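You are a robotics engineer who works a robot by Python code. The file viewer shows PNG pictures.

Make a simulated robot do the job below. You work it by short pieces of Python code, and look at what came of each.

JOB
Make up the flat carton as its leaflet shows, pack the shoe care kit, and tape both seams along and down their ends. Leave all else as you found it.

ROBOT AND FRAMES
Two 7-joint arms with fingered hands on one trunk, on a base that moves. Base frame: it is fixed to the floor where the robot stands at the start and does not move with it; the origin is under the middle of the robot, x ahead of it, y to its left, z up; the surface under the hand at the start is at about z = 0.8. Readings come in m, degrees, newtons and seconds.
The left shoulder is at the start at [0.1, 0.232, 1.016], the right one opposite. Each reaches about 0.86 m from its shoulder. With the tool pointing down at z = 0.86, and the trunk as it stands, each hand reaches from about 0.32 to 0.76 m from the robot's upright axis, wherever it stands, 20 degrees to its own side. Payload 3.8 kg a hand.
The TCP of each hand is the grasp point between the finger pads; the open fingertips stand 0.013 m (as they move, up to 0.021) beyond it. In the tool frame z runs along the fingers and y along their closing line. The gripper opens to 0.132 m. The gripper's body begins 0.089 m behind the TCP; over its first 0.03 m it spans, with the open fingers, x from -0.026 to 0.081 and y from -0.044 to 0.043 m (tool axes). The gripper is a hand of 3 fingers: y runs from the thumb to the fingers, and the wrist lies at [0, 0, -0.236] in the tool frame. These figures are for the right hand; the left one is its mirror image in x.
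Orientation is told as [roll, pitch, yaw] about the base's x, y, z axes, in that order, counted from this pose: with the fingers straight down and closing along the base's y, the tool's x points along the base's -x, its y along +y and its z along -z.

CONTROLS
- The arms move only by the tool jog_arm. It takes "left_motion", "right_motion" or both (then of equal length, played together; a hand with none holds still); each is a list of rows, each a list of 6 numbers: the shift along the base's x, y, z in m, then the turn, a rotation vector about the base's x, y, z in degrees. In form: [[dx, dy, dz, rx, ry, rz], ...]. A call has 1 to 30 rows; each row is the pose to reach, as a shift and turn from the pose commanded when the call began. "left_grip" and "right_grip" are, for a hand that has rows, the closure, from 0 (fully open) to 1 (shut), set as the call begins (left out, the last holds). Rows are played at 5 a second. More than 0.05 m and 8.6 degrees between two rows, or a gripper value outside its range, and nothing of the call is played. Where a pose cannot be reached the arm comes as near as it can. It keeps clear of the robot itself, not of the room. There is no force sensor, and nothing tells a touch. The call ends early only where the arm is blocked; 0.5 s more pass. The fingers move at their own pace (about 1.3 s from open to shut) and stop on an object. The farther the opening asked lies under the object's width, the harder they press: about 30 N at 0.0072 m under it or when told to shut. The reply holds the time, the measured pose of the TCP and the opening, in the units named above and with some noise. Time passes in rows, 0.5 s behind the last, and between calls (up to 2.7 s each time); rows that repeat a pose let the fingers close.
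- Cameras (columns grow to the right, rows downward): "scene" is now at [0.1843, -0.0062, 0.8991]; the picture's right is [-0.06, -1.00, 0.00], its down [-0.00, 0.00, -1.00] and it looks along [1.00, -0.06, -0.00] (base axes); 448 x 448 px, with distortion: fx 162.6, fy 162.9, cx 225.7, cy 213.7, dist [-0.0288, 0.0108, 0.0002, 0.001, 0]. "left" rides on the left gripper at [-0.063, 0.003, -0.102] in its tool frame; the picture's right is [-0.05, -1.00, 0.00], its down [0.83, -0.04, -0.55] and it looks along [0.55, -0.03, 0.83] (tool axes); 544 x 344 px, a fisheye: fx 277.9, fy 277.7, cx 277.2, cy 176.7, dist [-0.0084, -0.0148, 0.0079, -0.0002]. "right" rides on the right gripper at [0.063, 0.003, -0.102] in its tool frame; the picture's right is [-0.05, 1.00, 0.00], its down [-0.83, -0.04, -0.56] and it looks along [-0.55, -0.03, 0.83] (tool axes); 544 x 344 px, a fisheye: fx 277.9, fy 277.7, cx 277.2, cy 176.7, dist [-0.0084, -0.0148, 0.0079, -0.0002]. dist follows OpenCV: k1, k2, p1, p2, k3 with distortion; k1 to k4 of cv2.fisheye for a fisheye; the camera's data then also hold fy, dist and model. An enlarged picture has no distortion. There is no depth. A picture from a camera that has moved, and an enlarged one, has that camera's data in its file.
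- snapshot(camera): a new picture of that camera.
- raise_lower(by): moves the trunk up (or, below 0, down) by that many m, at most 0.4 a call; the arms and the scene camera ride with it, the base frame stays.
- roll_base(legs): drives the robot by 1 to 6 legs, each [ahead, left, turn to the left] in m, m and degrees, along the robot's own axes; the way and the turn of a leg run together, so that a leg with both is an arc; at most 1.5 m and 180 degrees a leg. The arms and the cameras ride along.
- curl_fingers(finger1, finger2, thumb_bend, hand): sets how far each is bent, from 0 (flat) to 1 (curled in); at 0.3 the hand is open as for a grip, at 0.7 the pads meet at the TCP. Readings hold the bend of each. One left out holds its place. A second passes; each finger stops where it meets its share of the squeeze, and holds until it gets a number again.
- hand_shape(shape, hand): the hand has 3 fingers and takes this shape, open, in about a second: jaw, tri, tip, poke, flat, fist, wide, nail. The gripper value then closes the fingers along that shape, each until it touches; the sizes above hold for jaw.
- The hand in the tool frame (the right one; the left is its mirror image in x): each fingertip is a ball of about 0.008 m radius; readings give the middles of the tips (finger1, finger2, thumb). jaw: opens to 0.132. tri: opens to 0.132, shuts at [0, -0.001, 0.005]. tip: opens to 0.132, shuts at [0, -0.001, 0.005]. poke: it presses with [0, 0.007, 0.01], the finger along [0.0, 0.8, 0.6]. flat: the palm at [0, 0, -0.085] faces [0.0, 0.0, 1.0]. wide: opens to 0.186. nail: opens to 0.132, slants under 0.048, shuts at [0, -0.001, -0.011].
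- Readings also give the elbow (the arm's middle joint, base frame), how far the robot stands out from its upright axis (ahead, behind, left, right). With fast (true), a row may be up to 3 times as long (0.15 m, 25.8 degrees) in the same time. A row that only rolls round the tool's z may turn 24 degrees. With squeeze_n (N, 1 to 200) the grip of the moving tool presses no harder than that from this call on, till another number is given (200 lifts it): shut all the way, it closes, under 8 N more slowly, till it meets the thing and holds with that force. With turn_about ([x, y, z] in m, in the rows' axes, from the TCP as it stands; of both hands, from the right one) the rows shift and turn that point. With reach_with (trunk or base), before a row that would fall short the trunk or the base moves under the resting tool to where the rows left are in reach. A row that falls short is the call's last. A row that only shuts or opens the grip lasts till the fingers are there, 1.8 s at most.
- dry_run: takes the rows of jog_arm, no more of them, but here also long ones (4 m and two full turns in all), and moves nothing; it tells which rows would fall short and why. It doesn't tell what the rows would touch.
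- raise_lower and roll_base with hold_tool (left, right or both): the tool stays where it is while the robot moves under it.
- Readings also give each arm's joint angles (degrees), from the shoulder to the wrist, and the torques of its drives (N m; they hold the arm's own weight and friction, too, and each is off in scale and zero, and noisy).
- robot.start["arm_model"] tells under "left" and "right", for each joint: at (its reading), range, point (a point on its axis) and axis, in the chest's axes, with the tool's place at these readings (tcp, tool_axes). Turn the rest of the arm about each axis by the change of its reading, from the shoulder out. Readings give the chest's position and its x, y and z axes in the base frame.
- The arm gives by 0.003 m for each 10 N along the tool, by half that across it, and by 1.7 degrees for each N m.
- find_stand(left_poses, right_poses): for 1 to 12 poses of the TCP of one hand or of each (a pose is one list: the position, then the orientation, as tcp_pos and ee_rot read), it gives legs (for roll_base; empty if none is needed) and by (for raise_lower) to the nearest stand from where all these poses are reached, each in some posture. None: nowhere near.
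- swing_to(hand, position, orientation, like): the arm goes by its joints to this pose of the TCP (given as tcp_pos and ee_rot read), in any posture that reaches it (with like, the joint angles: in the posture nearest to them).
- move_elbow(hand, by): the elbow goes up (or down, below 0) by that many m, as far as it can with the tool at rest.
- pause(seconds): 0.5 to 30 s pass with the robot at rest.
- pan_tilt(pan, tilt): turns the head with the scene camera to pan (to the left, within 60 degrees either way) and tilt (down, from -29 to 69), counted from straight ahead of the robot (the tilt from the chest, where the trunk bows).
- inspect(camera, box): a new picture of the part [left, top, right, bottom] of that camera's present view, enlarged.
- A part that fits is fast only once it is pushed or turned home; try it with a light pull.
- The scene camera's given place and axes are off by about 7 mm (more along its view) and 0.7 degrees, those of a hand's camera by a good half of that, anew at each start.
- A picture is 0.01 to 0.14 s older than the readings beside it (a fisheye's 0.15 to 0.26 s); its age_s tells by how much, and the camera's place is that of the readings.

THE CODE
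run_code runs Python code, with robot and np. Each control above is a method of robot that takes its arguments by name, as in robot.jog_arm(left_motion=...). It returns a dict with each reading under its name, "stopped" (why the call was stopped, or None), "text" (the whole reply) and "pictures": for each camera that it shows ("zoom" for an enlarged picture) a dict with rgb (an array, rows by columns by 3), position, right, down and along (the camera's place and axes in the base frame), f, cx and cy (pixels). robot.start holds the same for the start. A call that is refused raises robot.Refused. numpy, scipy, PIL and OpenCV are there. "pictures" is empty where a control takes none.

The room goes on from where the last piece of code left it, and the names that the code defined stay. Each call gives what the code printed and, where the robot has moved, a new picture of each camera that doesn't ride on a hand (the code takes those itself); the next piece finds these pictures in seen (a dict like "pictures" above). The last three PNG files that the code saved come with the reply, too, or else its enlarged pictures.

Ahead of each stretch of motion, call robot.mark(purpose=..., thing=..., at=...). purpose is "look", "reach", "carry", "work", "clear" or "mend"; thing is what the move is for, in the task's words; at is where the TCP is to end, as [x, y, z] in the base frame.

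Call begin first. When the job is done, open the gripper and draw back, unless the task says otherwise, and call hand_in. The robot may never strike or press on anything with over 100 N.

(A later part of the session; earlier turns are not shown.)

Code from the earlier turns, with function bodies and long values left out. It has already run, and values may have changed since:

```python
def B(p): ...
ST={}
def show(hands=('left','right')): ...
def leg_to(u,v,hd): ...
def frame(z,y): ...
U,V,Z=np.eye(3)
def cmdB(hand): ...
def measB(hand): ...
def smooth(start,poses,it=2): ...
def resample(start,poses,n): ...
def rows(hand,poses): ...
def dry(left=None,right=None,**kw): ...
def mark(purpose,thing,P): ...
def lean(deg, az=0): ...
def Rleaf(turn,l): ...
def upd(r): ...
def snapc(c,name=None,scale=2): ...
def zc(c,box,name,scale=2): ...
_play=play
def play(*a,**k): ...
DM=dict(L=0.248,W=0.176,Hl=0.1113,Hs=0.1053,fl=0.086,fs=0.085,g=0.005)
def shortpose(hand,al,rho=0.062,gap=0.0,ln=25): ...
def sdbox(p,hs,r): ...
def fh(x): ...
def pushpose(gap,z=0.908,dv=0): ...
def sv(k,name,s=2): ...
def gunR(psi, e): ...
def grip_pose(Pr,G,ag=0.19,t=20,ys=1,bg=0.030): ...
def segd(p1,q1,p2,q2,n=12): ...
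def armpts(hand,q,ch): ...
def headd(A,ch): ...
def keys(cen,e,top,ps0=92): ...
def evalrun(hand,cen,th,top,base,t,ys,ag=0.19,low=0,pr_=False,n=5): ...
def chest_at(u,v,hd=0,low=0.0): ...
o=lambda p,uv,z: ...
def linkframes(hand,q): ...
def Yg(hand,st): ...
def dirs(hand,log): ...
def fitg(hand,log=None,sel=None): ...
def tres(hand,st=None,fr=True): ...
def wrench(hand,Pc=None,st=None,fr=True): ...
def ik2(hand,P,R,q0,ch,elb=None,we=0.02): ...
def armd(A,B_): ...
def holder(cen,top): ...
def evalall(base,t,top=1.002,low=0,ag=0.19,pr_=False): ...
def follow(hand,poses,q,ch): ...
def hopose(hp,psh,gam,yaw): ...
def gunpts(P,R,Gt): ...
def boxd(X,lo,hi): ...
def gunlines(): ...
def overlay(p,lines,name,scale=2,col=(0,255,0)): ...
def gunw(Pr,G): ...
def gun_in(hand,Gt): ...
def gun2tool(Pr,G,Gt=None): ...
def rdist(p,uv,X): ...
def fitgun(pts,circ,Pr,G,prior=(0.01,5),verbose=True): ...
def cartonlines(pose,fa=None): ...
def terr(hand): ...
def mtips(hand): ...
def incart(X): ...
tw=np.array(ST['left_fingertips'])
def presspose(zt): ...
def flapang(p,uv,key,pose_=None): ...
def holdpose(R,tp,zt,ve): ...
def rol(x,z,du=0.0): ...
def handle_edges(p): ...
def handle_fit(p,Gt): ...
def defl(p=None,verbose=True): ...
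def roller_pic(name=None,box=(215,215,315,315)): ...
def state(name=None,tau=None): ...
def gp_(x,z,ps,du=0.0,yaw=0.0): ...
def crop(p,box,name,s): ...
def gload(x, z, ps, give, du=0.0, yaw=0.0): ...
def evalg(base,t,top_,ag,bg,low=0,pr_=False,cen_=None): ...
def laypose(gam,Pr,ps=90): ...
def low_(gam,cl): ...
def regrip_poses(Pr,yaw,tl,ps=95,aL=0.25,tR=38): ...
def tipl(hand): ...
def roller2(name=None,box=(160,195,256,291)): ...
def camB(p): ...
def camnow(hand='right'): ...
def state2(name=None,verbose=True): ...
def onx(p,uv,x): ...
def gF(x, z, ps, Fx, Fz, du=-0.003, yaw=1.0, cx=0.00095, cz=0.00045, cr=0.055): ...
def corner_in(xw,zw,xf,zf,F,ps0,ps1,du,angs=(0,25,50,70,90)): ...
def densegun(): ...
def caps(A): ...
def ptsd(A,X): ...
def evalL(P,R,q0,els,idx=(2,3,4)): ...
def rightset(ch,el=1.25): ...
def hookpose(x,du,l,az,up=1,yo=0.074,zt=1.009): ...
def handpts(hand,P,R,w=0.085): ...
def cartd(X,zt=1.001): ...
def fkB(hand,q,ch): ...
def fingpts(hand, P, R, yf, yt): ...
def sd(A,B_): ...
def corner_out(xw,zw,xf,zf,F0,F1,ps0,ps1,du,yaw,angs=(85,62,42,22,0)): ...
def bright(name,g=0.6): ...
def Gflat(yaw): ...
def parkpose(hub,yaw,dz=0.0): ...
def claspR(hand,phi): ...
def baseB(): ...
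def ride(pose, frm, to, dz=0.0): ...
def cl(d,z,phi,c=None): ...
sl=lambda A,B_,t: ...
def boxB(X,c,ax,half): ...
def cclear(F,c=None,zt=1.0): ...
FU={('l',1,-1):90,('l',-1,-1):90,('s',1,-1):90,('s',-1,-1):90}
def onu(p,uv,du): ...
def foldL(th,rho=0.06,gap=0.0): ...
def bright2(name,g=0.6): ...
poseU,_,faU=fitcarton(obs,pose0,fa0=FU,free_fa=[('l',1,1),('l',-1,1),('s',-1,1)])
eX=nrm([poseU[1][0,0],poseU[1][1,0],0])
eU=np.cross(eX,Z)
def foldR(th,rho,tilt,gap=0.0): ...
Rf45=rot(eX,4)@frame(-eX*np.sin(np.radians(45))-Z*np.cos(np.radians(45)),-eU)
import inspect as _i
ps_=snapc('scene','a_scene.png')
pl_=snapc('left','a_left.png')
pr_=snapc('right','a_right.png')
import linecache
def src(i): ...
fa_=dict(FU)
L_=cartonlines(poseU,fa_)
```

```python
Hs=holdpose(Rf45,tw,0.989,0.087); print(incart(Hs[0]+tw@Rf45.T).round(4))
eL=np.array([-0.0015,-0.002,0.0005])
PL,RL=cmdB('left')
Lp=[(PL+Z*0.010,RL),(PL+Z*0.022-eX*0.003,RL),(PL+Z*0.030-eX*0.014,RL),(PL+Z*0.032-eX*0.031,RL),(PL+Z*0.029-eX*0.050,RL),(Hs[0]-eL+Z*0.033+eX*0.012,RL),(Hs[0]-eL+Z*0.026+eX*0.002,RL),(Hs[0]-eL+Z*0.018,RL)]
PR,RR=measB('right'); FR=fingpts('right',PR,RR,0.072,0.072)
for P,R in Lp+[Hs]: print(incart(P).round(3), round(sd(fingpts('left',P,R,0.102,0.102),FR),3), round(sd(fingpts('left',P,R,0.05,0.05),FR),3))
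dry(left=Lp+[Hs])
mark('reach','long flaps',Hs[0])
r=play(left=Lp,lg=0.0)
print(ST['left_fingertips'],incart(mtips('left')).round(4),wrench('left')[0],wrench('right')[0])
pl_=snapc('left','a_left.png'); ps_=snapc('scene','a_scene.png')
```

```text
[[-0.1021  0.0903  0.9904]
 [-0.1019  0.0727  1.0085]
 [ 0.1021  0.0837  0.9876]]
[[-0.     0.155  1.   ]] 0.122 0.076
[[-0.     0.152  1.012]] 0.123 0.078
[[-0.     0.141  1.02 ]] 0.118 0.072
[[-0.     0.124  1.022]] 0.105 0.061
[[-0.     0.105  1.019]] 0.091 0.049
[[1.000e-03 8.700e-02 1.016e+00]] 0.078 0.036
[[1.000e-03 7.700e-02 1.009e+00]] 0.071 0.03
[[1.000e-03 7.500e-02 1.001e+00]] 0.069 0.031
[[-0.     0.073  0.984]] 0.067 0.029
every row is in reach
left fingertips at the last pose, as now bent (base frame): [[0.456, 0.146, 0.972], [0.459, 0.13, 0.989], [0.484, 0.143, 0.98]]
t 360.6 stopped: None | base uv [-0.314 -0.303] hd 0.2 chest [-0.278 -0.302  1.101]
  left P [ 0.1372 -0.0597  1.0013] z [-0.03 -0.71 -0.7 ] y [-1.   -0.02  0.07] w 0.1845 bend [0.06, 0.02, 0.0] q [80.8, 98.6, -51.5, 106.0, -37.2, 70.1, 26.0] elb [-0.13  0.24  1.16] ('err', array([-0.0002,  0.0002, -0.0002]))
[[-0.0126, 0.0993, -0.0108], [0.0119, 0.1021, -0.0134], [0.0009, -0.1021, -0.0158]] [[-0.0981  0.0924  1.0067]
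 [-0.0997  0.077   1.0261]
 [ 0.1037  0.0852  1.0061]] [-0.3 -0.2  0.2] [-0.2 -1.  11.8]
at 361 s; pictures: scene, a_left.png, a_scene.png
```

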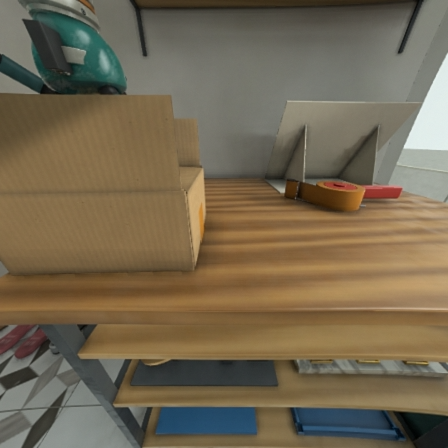

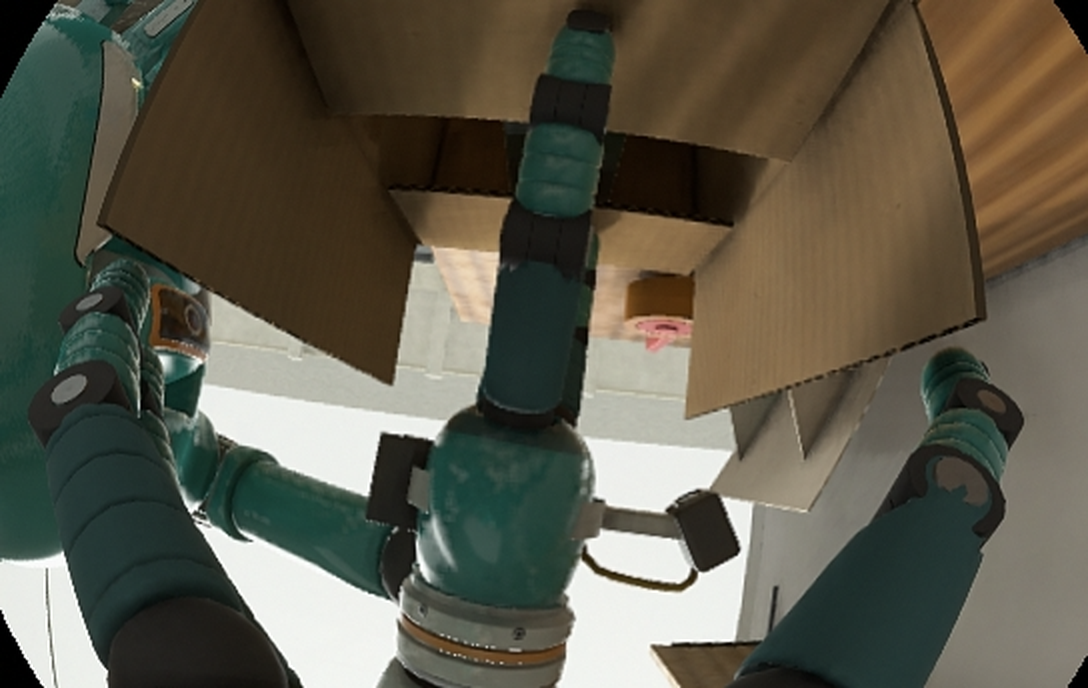

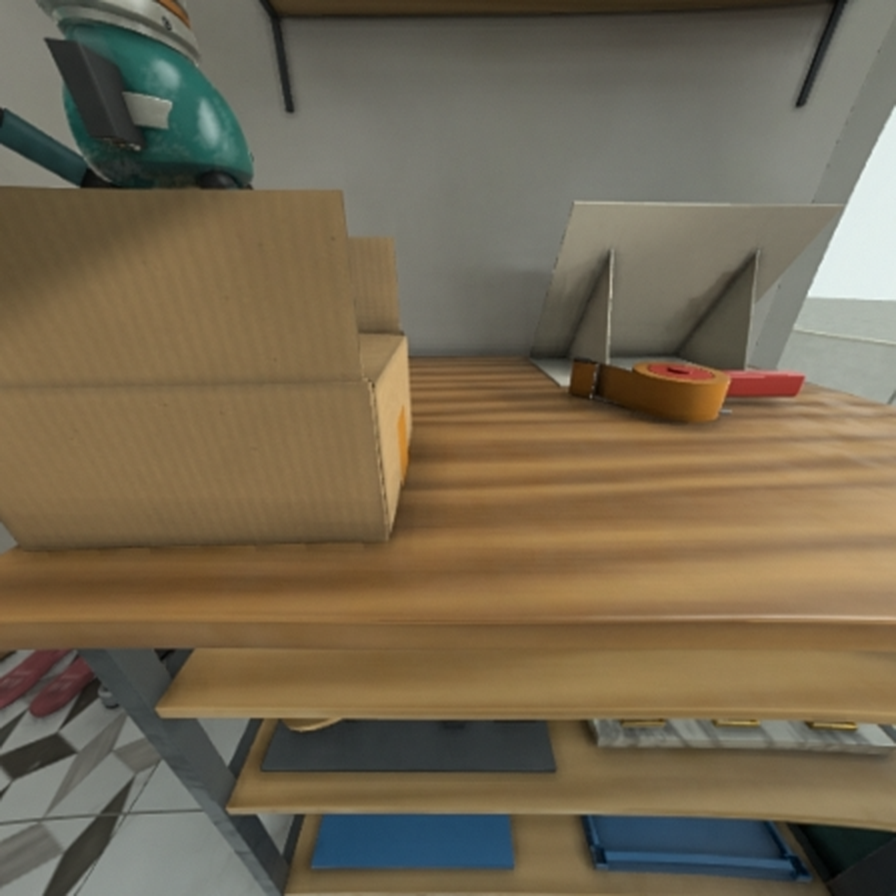

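```python
PL,RL=cmdB('left'); P1=PL-Z*0.020-eU*0.0012
mark('work','long flaps',P1)
r=play(left=resample((PL,RL),[(P1,RL)],2),quiet=True)
print(incart(mtips('left')).round(4),wrench('left')[0])
r=upd(robot.curl_fingers(finger1=0.42,finger2=0.42,thumb_bend=0.42,hand='left')); show(['left'])
print(ST['left_fingertips'],incart(mtips('left')).round(4),wrench('left')[0],wrench('right')[0])
pl_=snapc('left','a_left.png'); ps_=snapc('scene','a_scene.png'); pr_=snapc('right','a_right.png')
```

```text
[[-0.1046  0.0936  0.9933]
 [-0.1003  0.0754  1.009 ]
 [ 0.103   0.0848  0.9888]] [ 0.6 -1.   8.1]
t 362.8 stopped: None | base uv [-0.314 -0.303] hd 0.2 chest [-0.278 -0.302  1.101]
  left P [ 0.1346 -0.0592  0.9844] z [-0.02 -0.71 -0.7 ] y [-1.   -0.03  0.06] w 0.1665 bend [0.17, 0.31, 0.07] q [78.7, 98.9, -52.0, 106.8, -37.5, 68.1, 23.9] elb [-0.13  0.24  1.16] ('err', array([-0.0016,  0.0007,  0.0029]))
[[-0.0112, 0.0867, -0.0014], [0.0121, 0.0716, 0.0058], [0.0, -0.0942, -0.0064]] [[-0.0886  0.0849  0.9823]
 [-0.0729  0.0633  0.9928]
 [ 0.0927  0.0801  0.9837]] [-4.3  4.8  9.8] [1.1 0.3 9.7]
at 363 s; pictures: scene, a_left.png, a_scene.png, a_right.png
```

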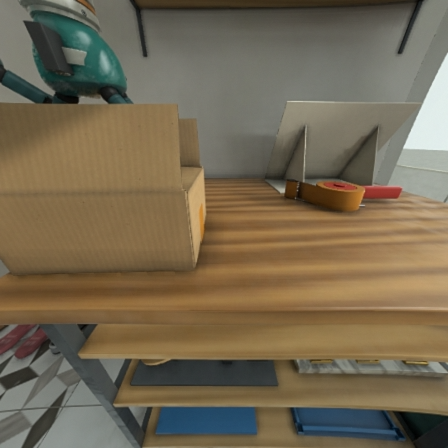

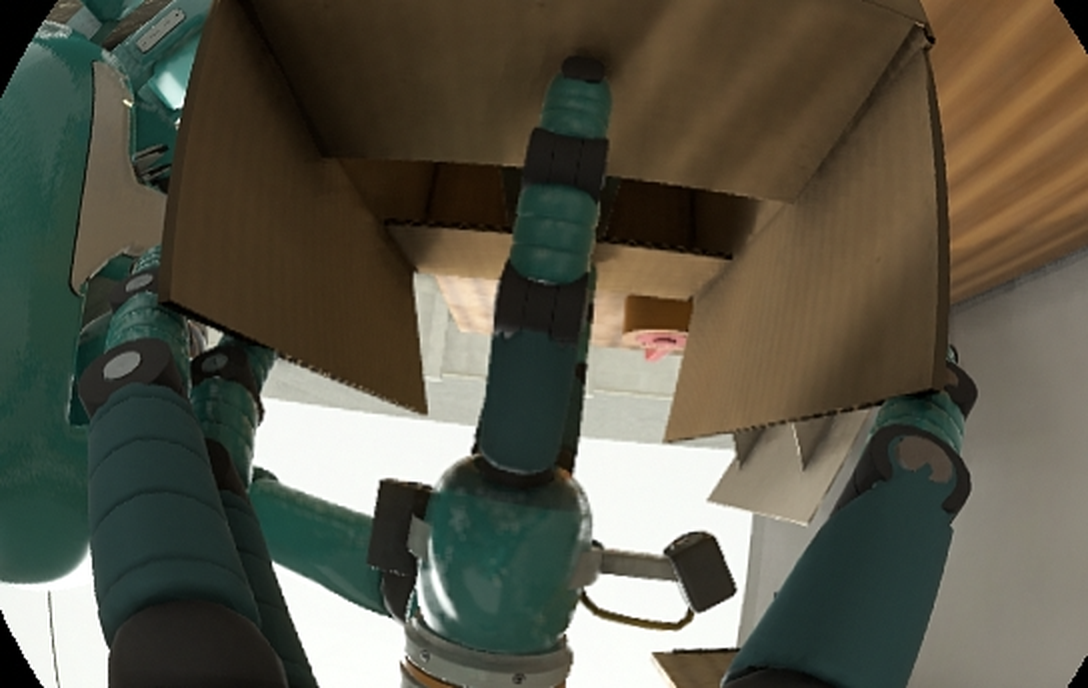

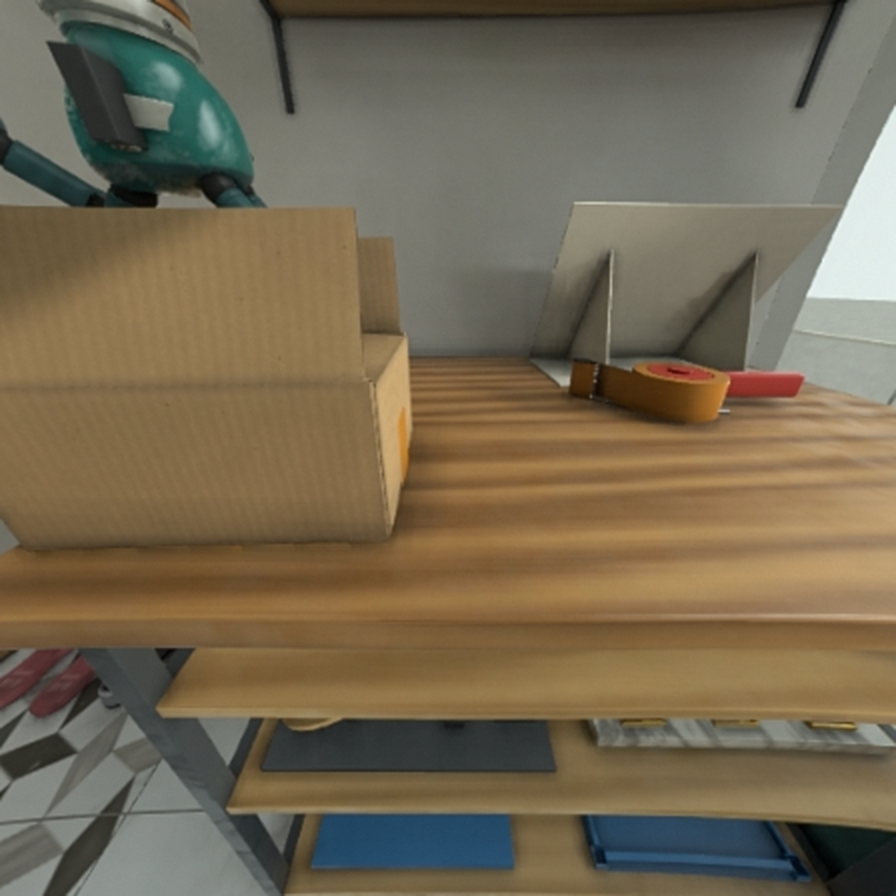

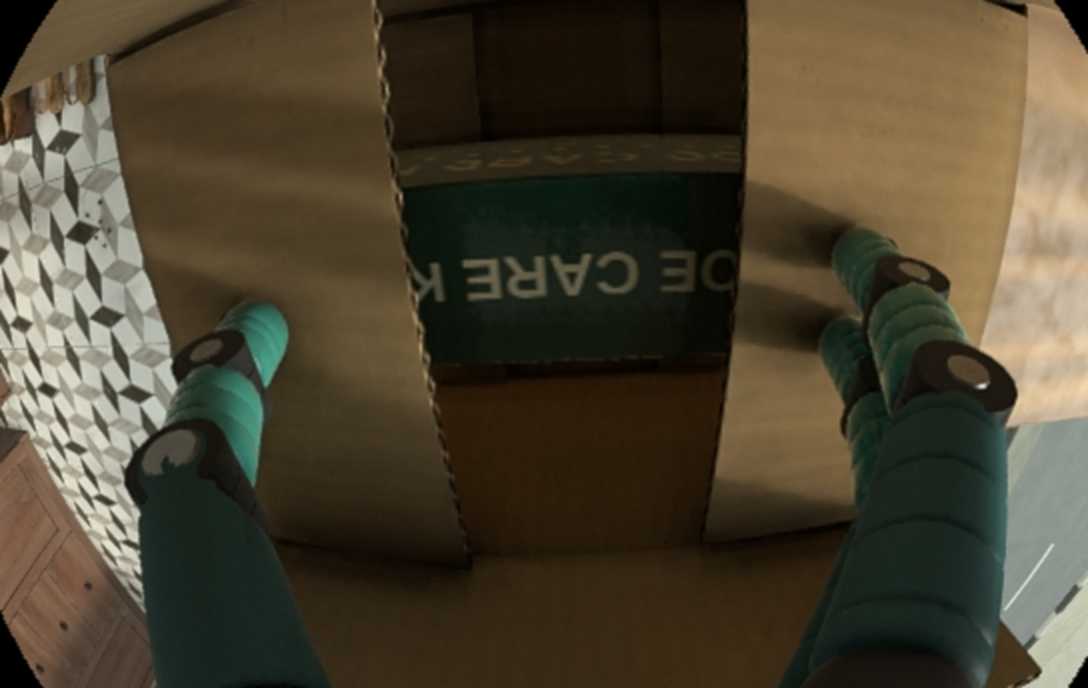

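```python
r=robot.snapshot(camera='left'); print([k for k in r.keys()]); print(r['text'][:1500])
pl_=snapc('left','a_left.png'); pz=zc('left',[400,110,520,260],'b.png'); bright('b.png'); pz2=zc('left',[30,100,170,240],'c.png'); bright('c.png')
print(flapang(pl_,(167,303),('l',1,1,2),poseU),flapang(pl_,(945,388),('l',-1,1,2),poseU),flapang(pl_,(428,414),('l',1,-1,2),poseU),flapang(pl_,(665,441),('l',-1,-1,2),poseU))
```

```text
['stopped', 'text', 'taken', 'pictures']
taken
(16.75, 0.5) (10.25, 0.7) (17.25, 0.7) (8.5, 1.2)
at 363 s; pictures: a_left.png, b.png, c.png
```

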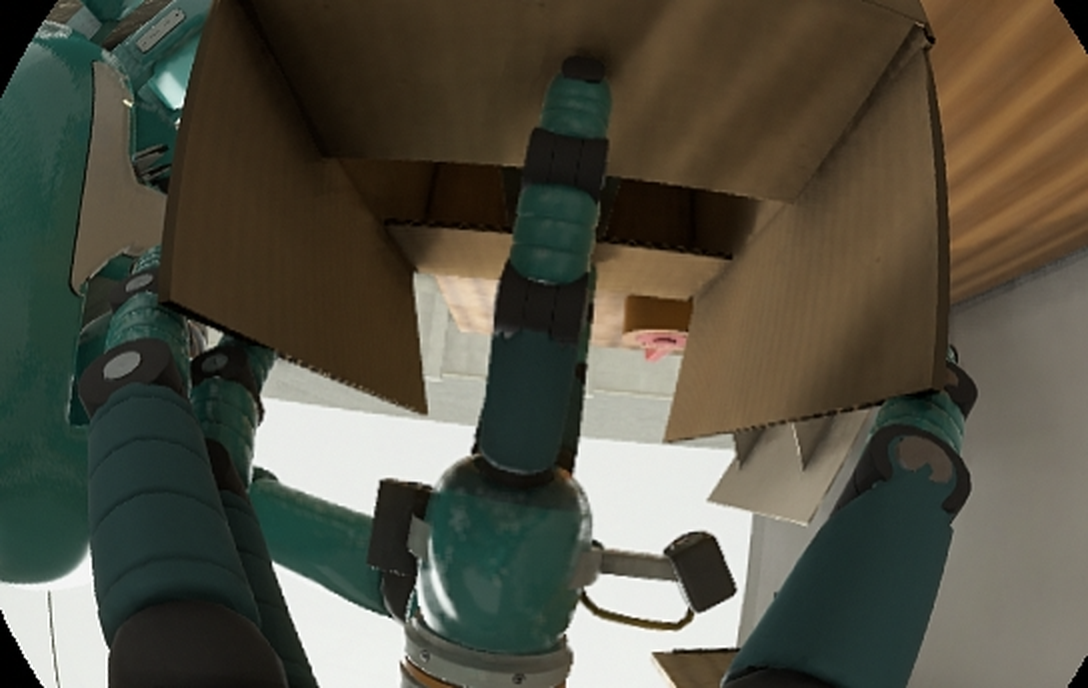

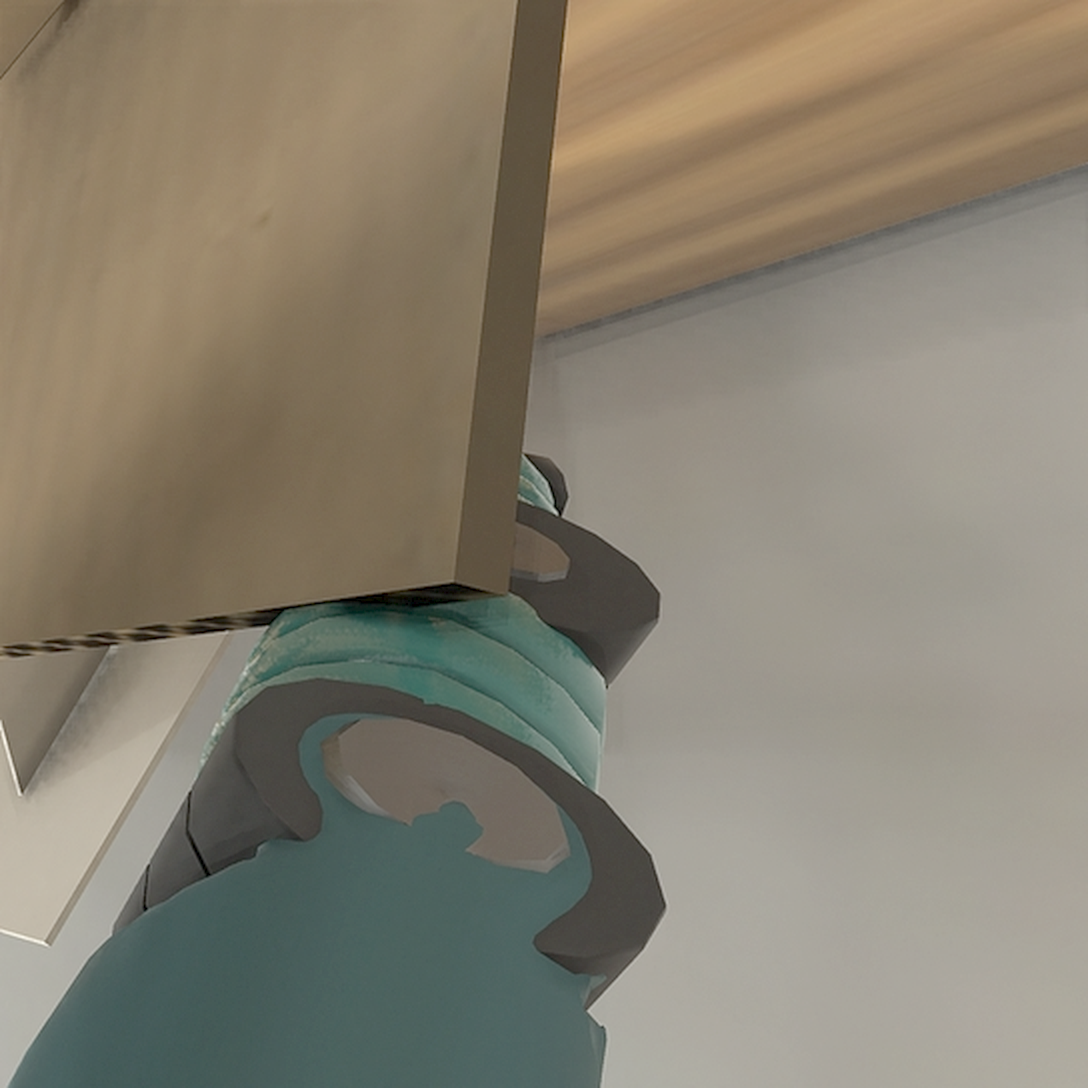

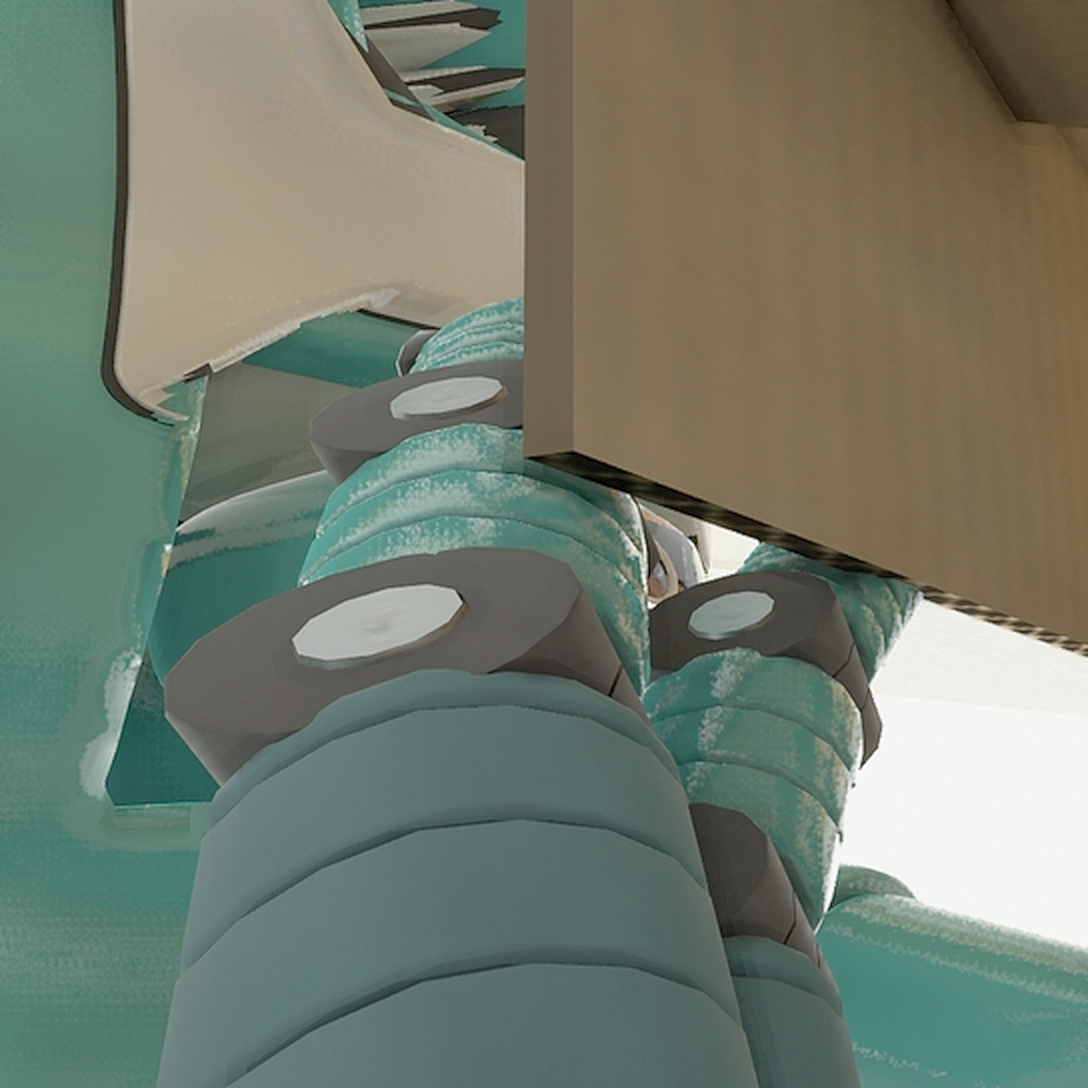

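```python
PL,RL=cmdB('left')
Lp=[(PL+Z*d,RL) for d in(0.007,0.011,0.012,0.012,0.011,0.008,0.005)]
mark('work','long flaps',Lp[-1][0])
r=play(left=Lp,lg=0.5,squeeze_n=200)
print(ST['left_fingertips'],incart(mtips('left')).round(4),wrench('left')[0],wrench('right')[0])
pl_=snapc('left','a_left.png'); ps_=snapc('scene','a_scene.png'); pr_=snapc('right','a_right.png')
```

```text
t 364.7 stopped: None | base uv [-0.314 -0.303] hd 0.2 chest [-0.278 -0.302  1.101]
  left P [ 0.1351 -0.0578  0.9921] z [-0.02 -0.71 -0.7 ] y [-1.   -0.03  0.06] w 0.1013 bend [0.38, 0.45, 0.37] q [78.9, 99.2, -51.4, 106.6, -36.8, 68.4, 24.7] elb [-0.13  0.24  1.16] ('err', array([-0.0011,  0.0021,  0.0056]))
[[-0.0117, 0.0601, 0.0059], [0.0118, 0.0486, 0.0066], [0.0003, -0.0647, 0.0047]] [[-0.0619  0.081   0.9836]
 [-0.0493  0.064   0.999 ]
 [ 0.0633  0.074   0.9848]] [-0.7  0.6 14.8] [ 1.2 -0.1  9.2]
at 365 s; pictures: scene, a_left.png, a_scene.png, a_right.png
```

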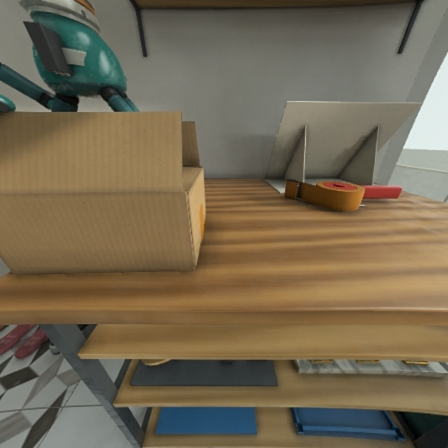

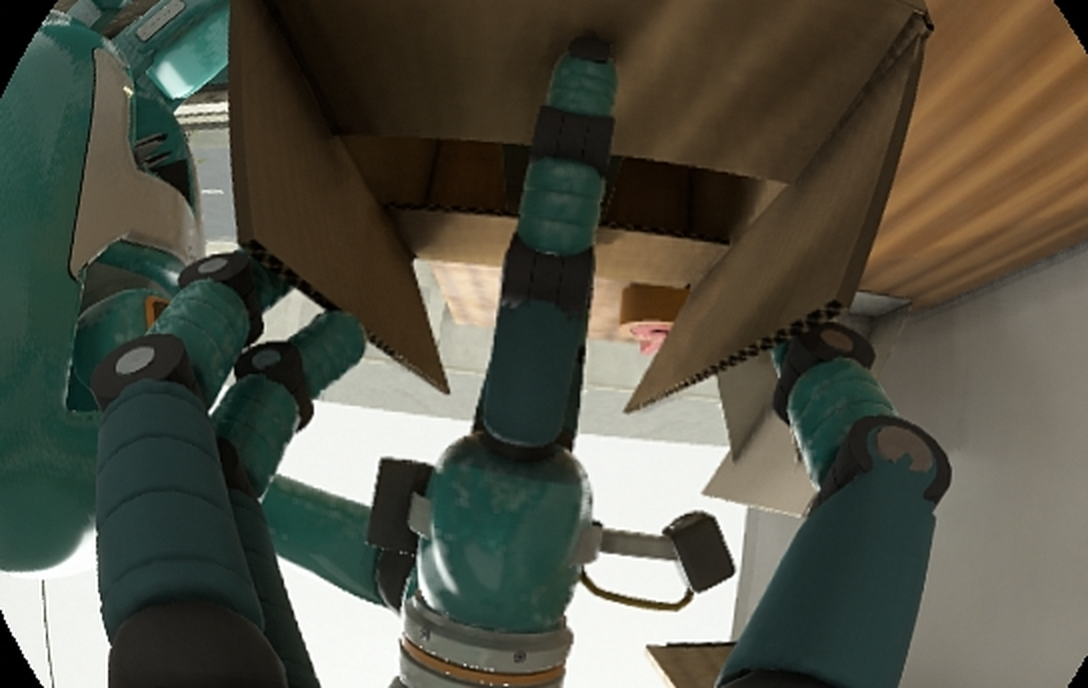

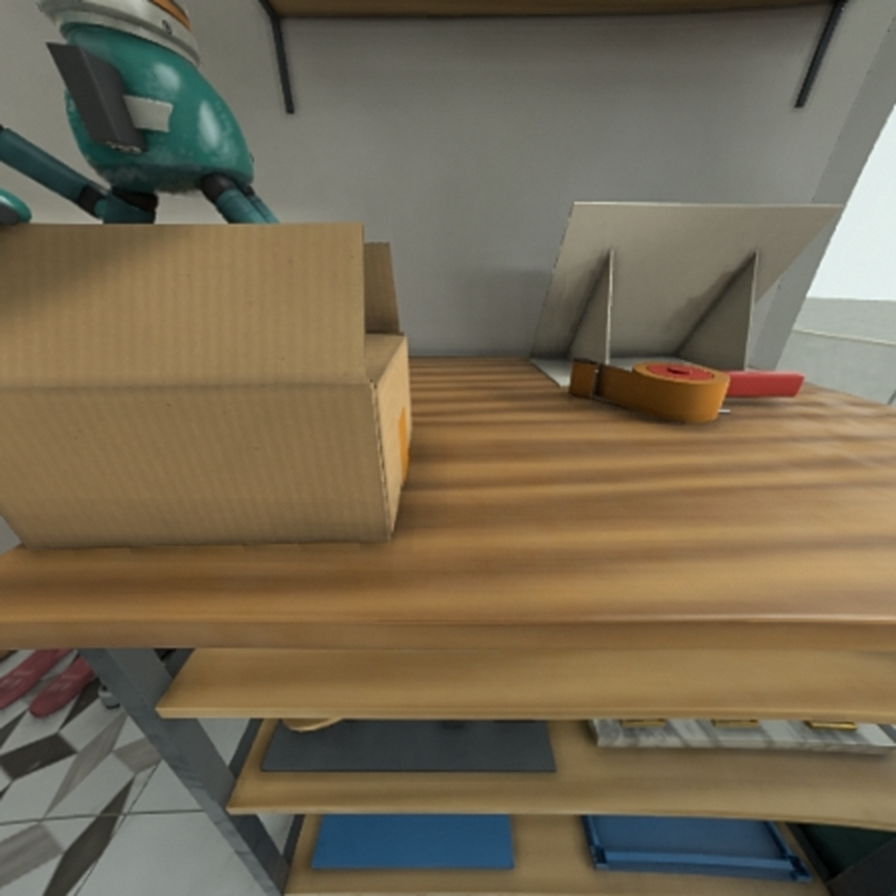

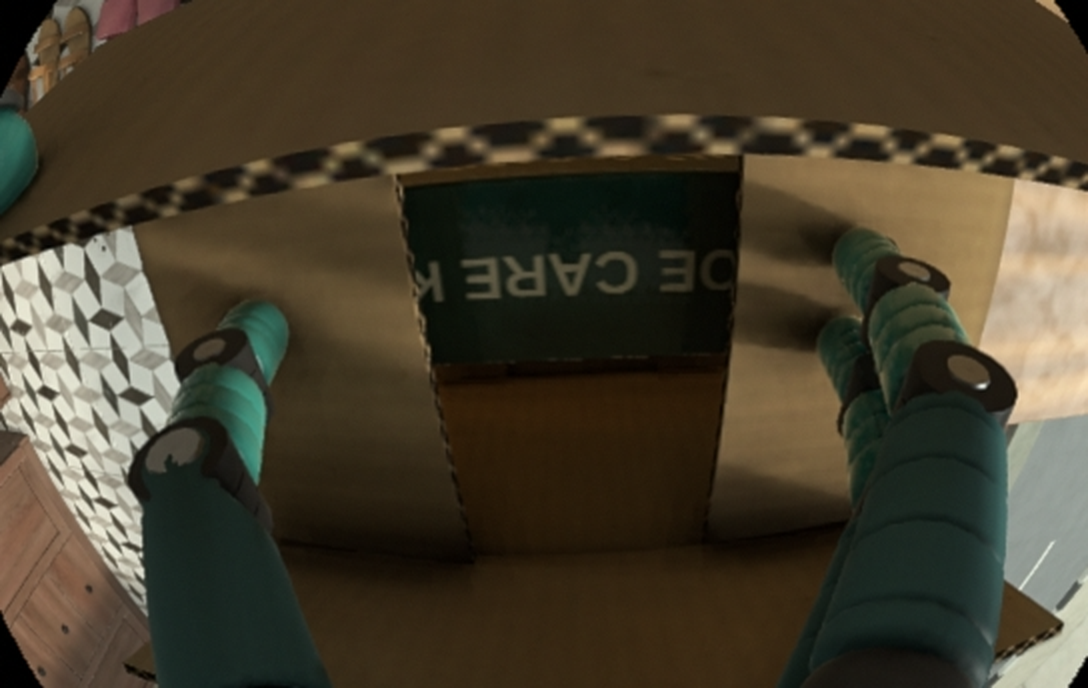

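```python
print(flapang(pl_,(240,243),('l',1,1,2),poseU),flapang(pl_,(848,305),('l',-1,1,2),poseU),flapang(pl_,(448,394),('l',1,-1,2),poseU),flapang(pl_,(625,413),('l',-1,-1,2),poseU))
PL,RL=cmdB('left')
Lp=[(PL-Z*d-eX*0.002,RL) for d in(0.0,0.002,0.005,0.008,0.010)]
mark('work','long flaps',Lp[-1][0])
r=play(left=Lp,lg=0.6)
print(ST['left_fingertips'],incart(mtips('left')).round(4),wrench('left')[0],wrench('right')[0])
pl_=snapc('left','a_left.png'); ps_=snapc('scene','a_scene.png'); pr_=snapc('right','a_right.png')
```

```text
(25.5, 0.6) (25.5, 0.6) (26.0, 0.3) (24.25, 1.6)
t 366.0 stopped: None | base uv [-0.314 -0.303] hd 0.2 chest [-0.28  -0.302  1.101]
  left P [ 0.137  -0.0588  0.9913] z [-0.01 -0.72 -0.69] y [-1.   -0.04  0.06] w 0.0984 bend [0.38, 0.45, 0.38] q [78.5, 98.8, -51.4, 106.3, -36.8, 68.0, 24.4] elb [-0.13  0.24  1.16] ('err', array([0.0008, 0.0031, 0.0148]))
[[-0.0121, 0.0612, 0.0062], [0.0124, 0.0501, 0.0063], [-0.0008, -0.0627, 0.005]] [[-0.0612  0.0794  0.982 ]
 [-0.0488  0.0624  0.9989]
 [ 0.0631  0.0738  0.9834]] [-1.5 10.3 38.1] [ 2.  -0.3  9.8]
at 366 s; pictures: scene, a_left.png, a_scene.png, a_right.png
```

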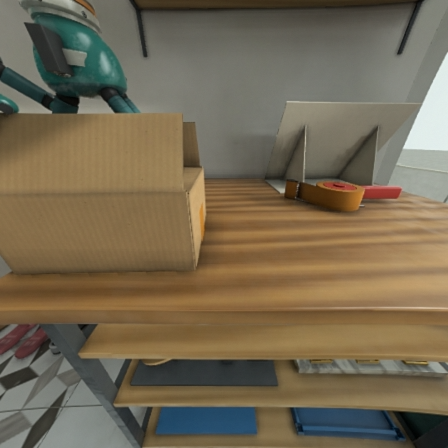

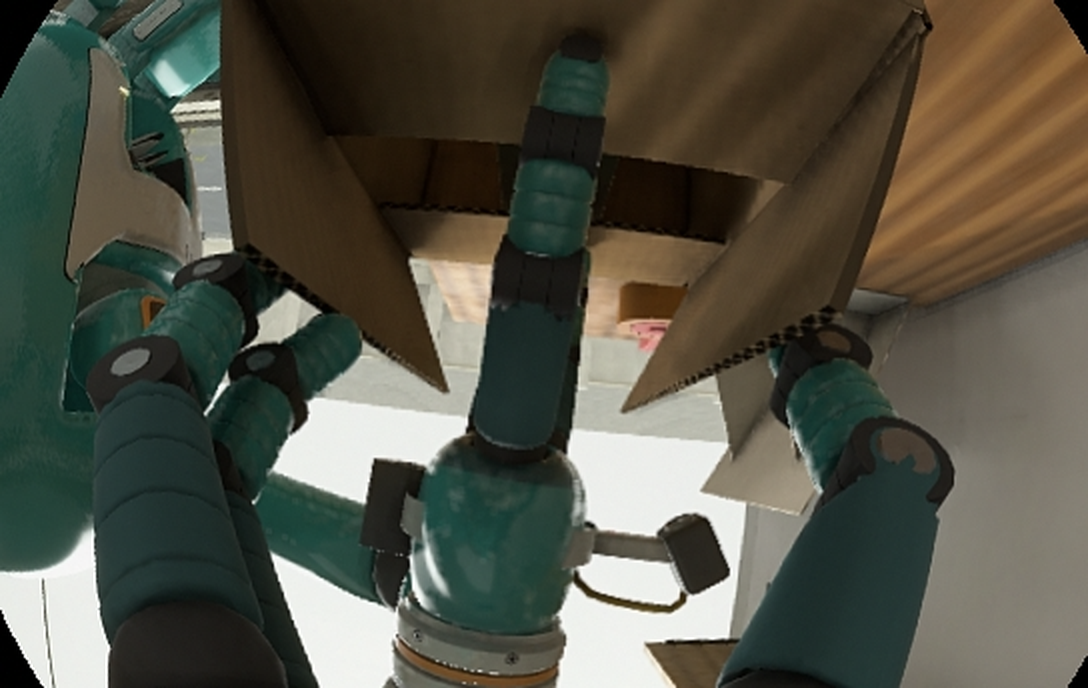

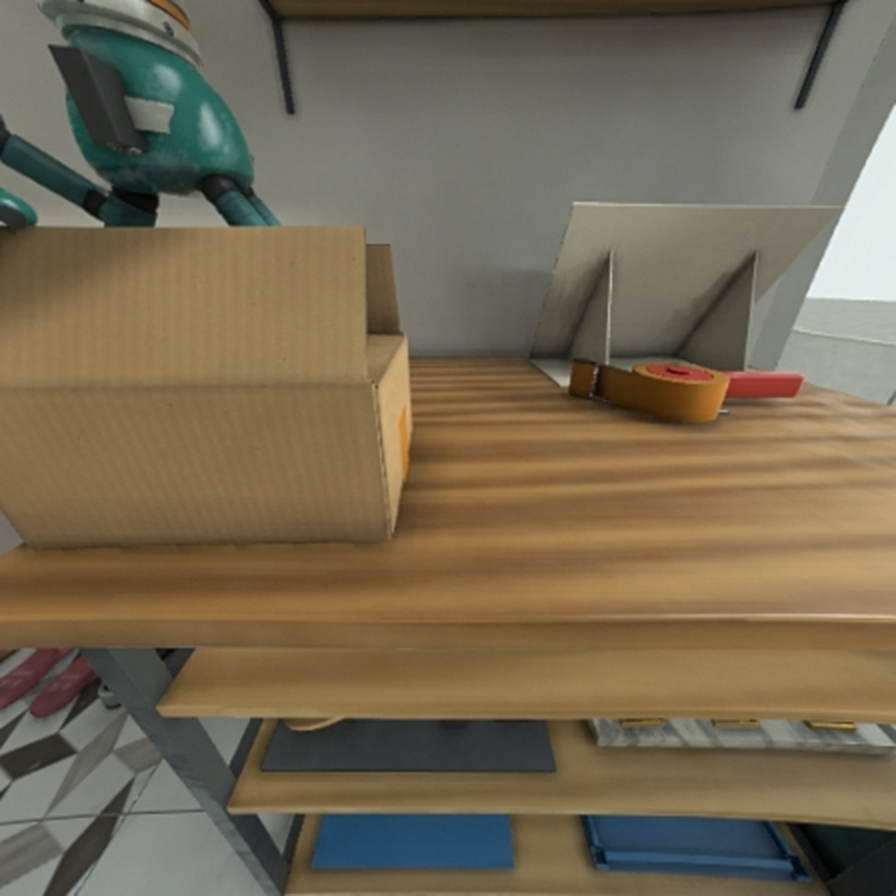

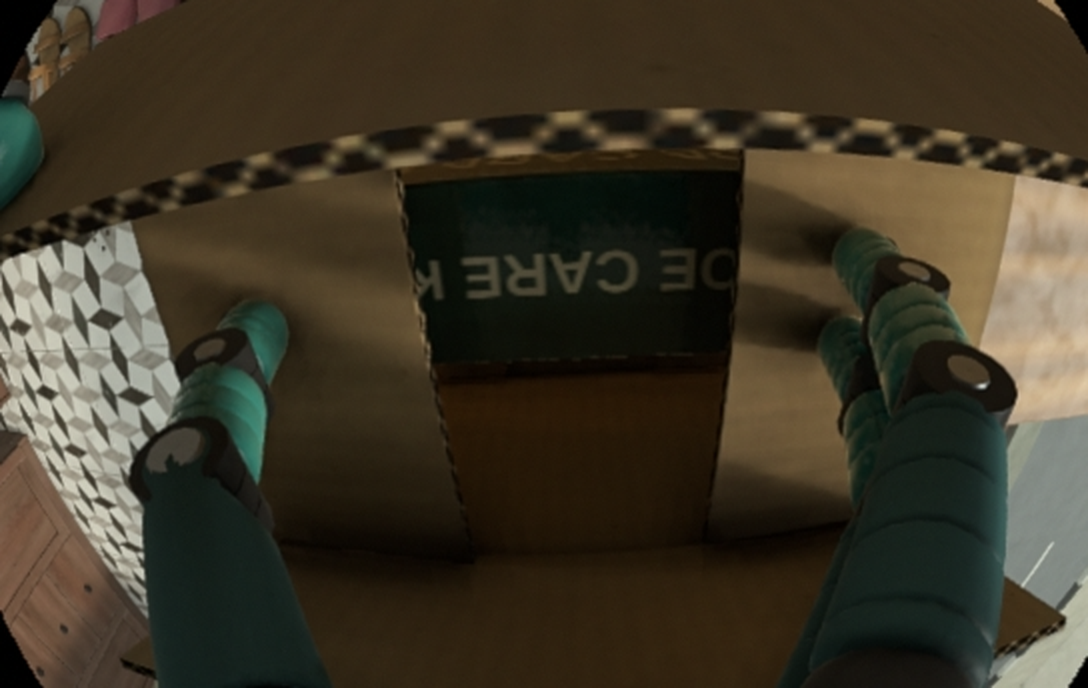

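```python
PL,RL=cmdB('left'); P1=PL+Z*0.0145+eX*0.001
mark('mend','long flaps',P1)
r=play(left=resample((PL,RL),[(P1,RL)],2))
print(ST['left_fingertips'],incart(mtips('left')).round(4),wrench('left')[0],wrench('right')[0])
mark('work','long flaps',P1)
r=upd(robot.curl_fingers(finger1=0.49,thumb_bend=0.49,hand='left')); show(['left'])
print(ST['left_fingertips'],incart(mtips('left')).round(4),wrench('left')[0],wrench('right')[0])
pl_=snapc('left','a_left.png'); ps_=snapc('scene','a_scene.png'); pr_=snapc('right','a_right.png')
```

```text
t 366.9 stopped: None | base uv [-0.314 -0.303] hd 0.2 chest [-0.278 -0.302  1.102]
  left P [ 0.1354 -0.0581  0.9919] z [-0.01 -0.71 -0.7 ] y [-1.   -0.04  0.06] w 0.0983 bend [0.38, 0.45, 0.38] q [79.0, 99.1, -51.0, 106.9, -37.6, 68.4, 25.5] elb [-0.13  0.24  1.16] ('err', array([-0.0007,  0.0028,  0.0009]))
[[-0.0114, 0.0594, 0.0051], [0.012, 0.0491, 0.0057], [-0.0008, -0.0627, 0.005]] [[-0.0608  0.0806  0.9838]
 [-0.0494  0.0638  0.9993]
 [ 0.0616  0.0746  0.9841]] [0.2 4.5 2.9] [ 0.1 -1.1  8.3]
t 367.8 stopped: None | base uv [-0.314 -0.303] hd 0.2 chest [-0.278 -0.302  1.102]
  left P [ 0.1357 -0.0594  0.9918] z [-0.03 -0.71 -0.7 ] y [-1.   -0.03  0.07] w 0.1097 bend [0.39, 0.46, 0.4] q [79.1, 98.5, -51.1, 106.4, -37.5, 69.4, 25.4] elb [-0.13  0.24  1.16] ('err', array([-0.0005,  0.0016,  0.0008]))
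[[-0.0125, 0.0585, 0.0061], [0.0124, 0.0474, 0.0063], [-0.0005, -0.0644, 0.0028]] [[-0.0598  0.0803  0.9828]
 [-0.0476  0.0626  0.9994]
 [ 0.0635  0.0738  0.9849]] [-3.3  2.9  2.4] [-0.  -1.3  9. ]
at 368 s; pictures: scene, a_left.png, a_scene.png, a_right.png
```

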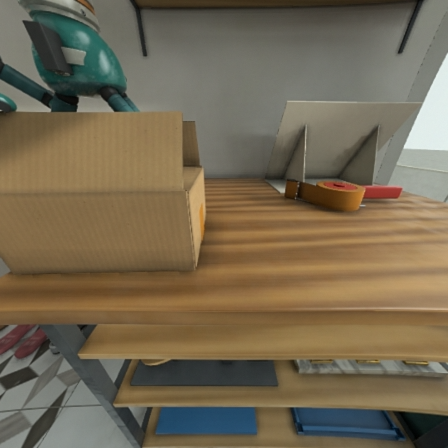

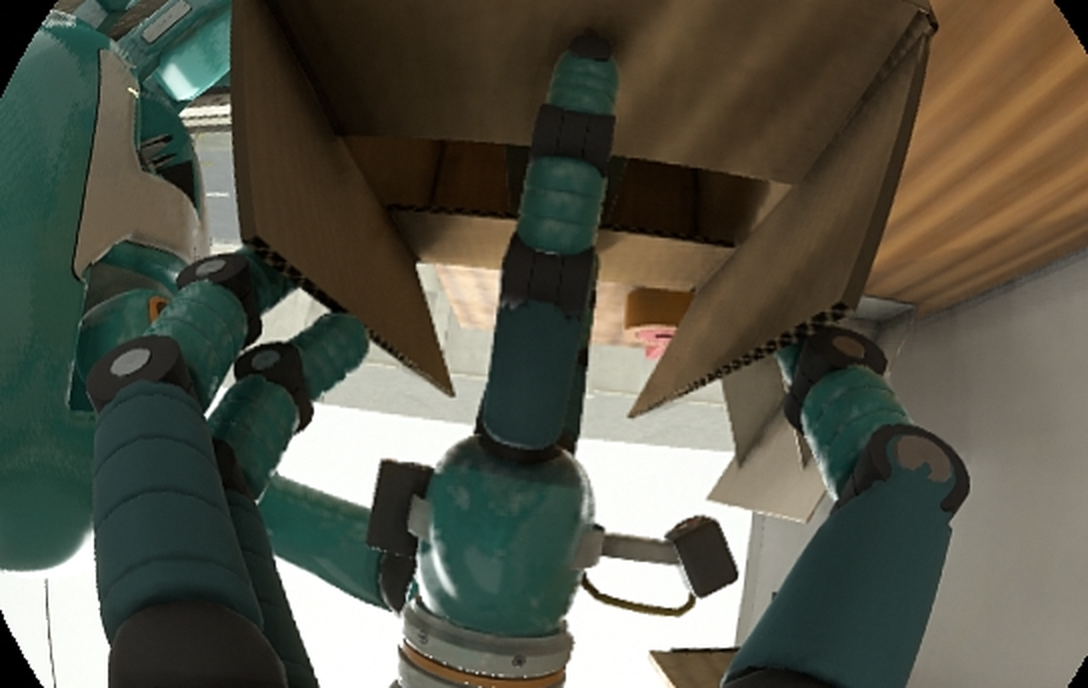

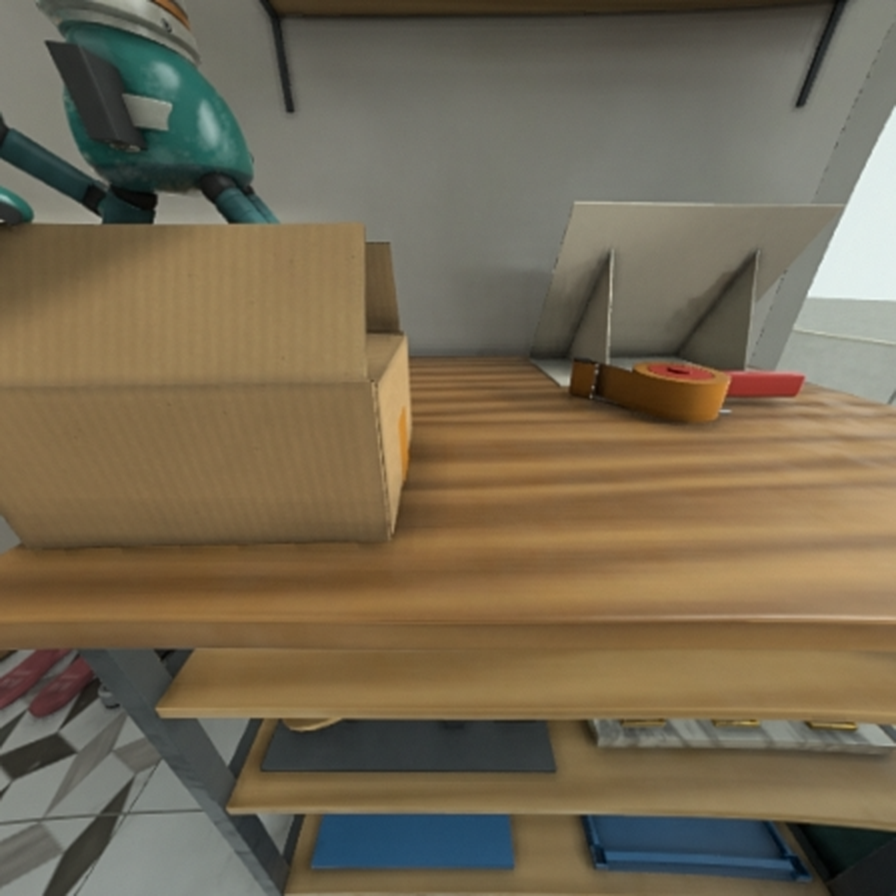

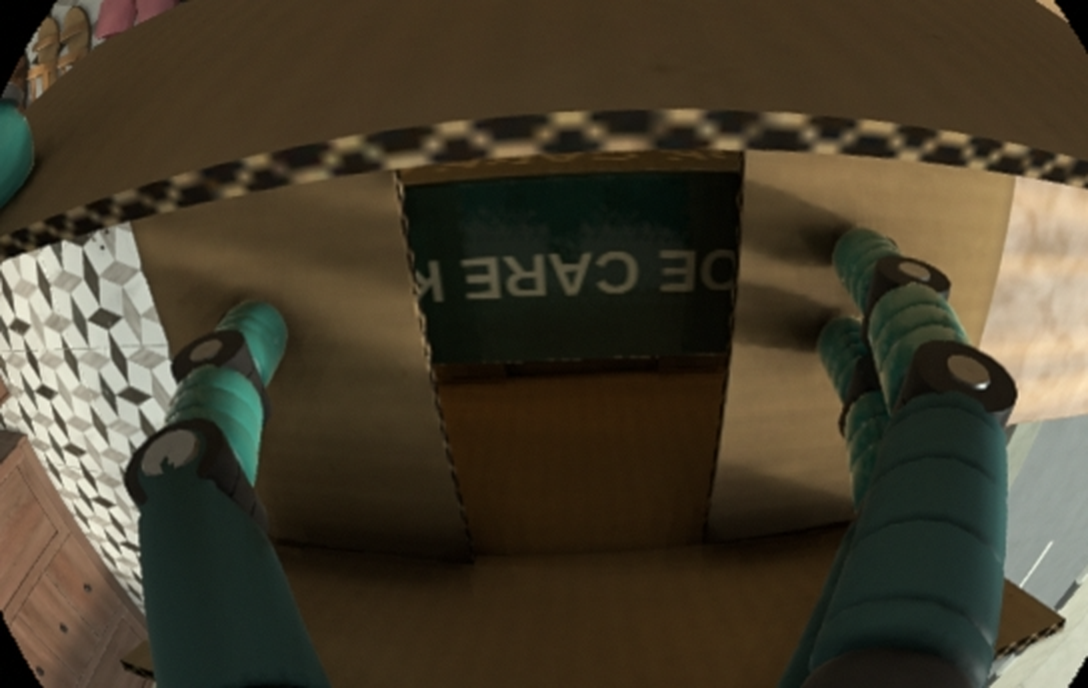

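```python
print(DM)
print(incart(B(pl_['position'])),incart(B(pr_['position'])))
for uv in[(345,135),(450,141),(700,166),(788,183)]: print('L flap tip',onx(pl_,uv,0.036))
for uv in[(390,205),(480,212),(650,232),(730,243)]: print('R flap tip',onx(pl_,uv,-0.036))
for uv in[(400,180),(430,360),(470,555)]: print('L flap tip',onx(pr_,uv,0.036))
for uv in[(742,160),(728,350),(708,540)]: print('R flap tip',onx(pr_,uv,-0.036))
pz=zc('left',[110,0,250,140],'b.png'); bright('b.png',0.5); pz2=zc('left',[340,0,480,140],'c.png'); bright('c.png',0.5)
pz3=zc('right',[100,230,400,344],'d.png'); bright('d.png',0.45)
print(incart(mtips('right')).round(4))
```

```text
{'L': 0.248, 'W': 0.175, 'Hl': 0.113, 'Hs': 0.107, 'fl': 0.086, 'fs': 0.085, 'g': 0.005}
[[0.00171146 0.19415398 1.02053965]] [[ 0.05577435 -0.00158598  1.03292877]]
L flap tip [-0.078   0.036   0.9217]
L flap tip [-0.0395  0.036   0.9226]
L flap tip [0.0445 0.036  0.9208]
L flap tip [0.0771 0.036  0.9207]
R flap tip [-0.0804 -0.036   0.9151]
R flap tip [-0.0372 -0.036   0.9152]
R flap tip [ 0.0407 -0.036   0.9153]
R flap tip [ 0.0792 -0.036   0.9146]
L flap tip [0.0348 0.036  0.9142]
L flap tip [-0.0113  0.036   0.9141]
L flap tip [-0.0825  0.036   0.9173]
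R flap tip [ 0.0375 -0.036   0.9248]
R flap tip [-0.0063 -0.036   0.9241]
R flap tip [-0.064  -0.036   0.9306]
[[ 0.0163 -0.0689  0.9217]
 [-0.0075 -0.0675  0.9213]
 [ 0.004   0.0768  0.9238]]
at 368 s; pictures: b.png, c.png, d.png
```

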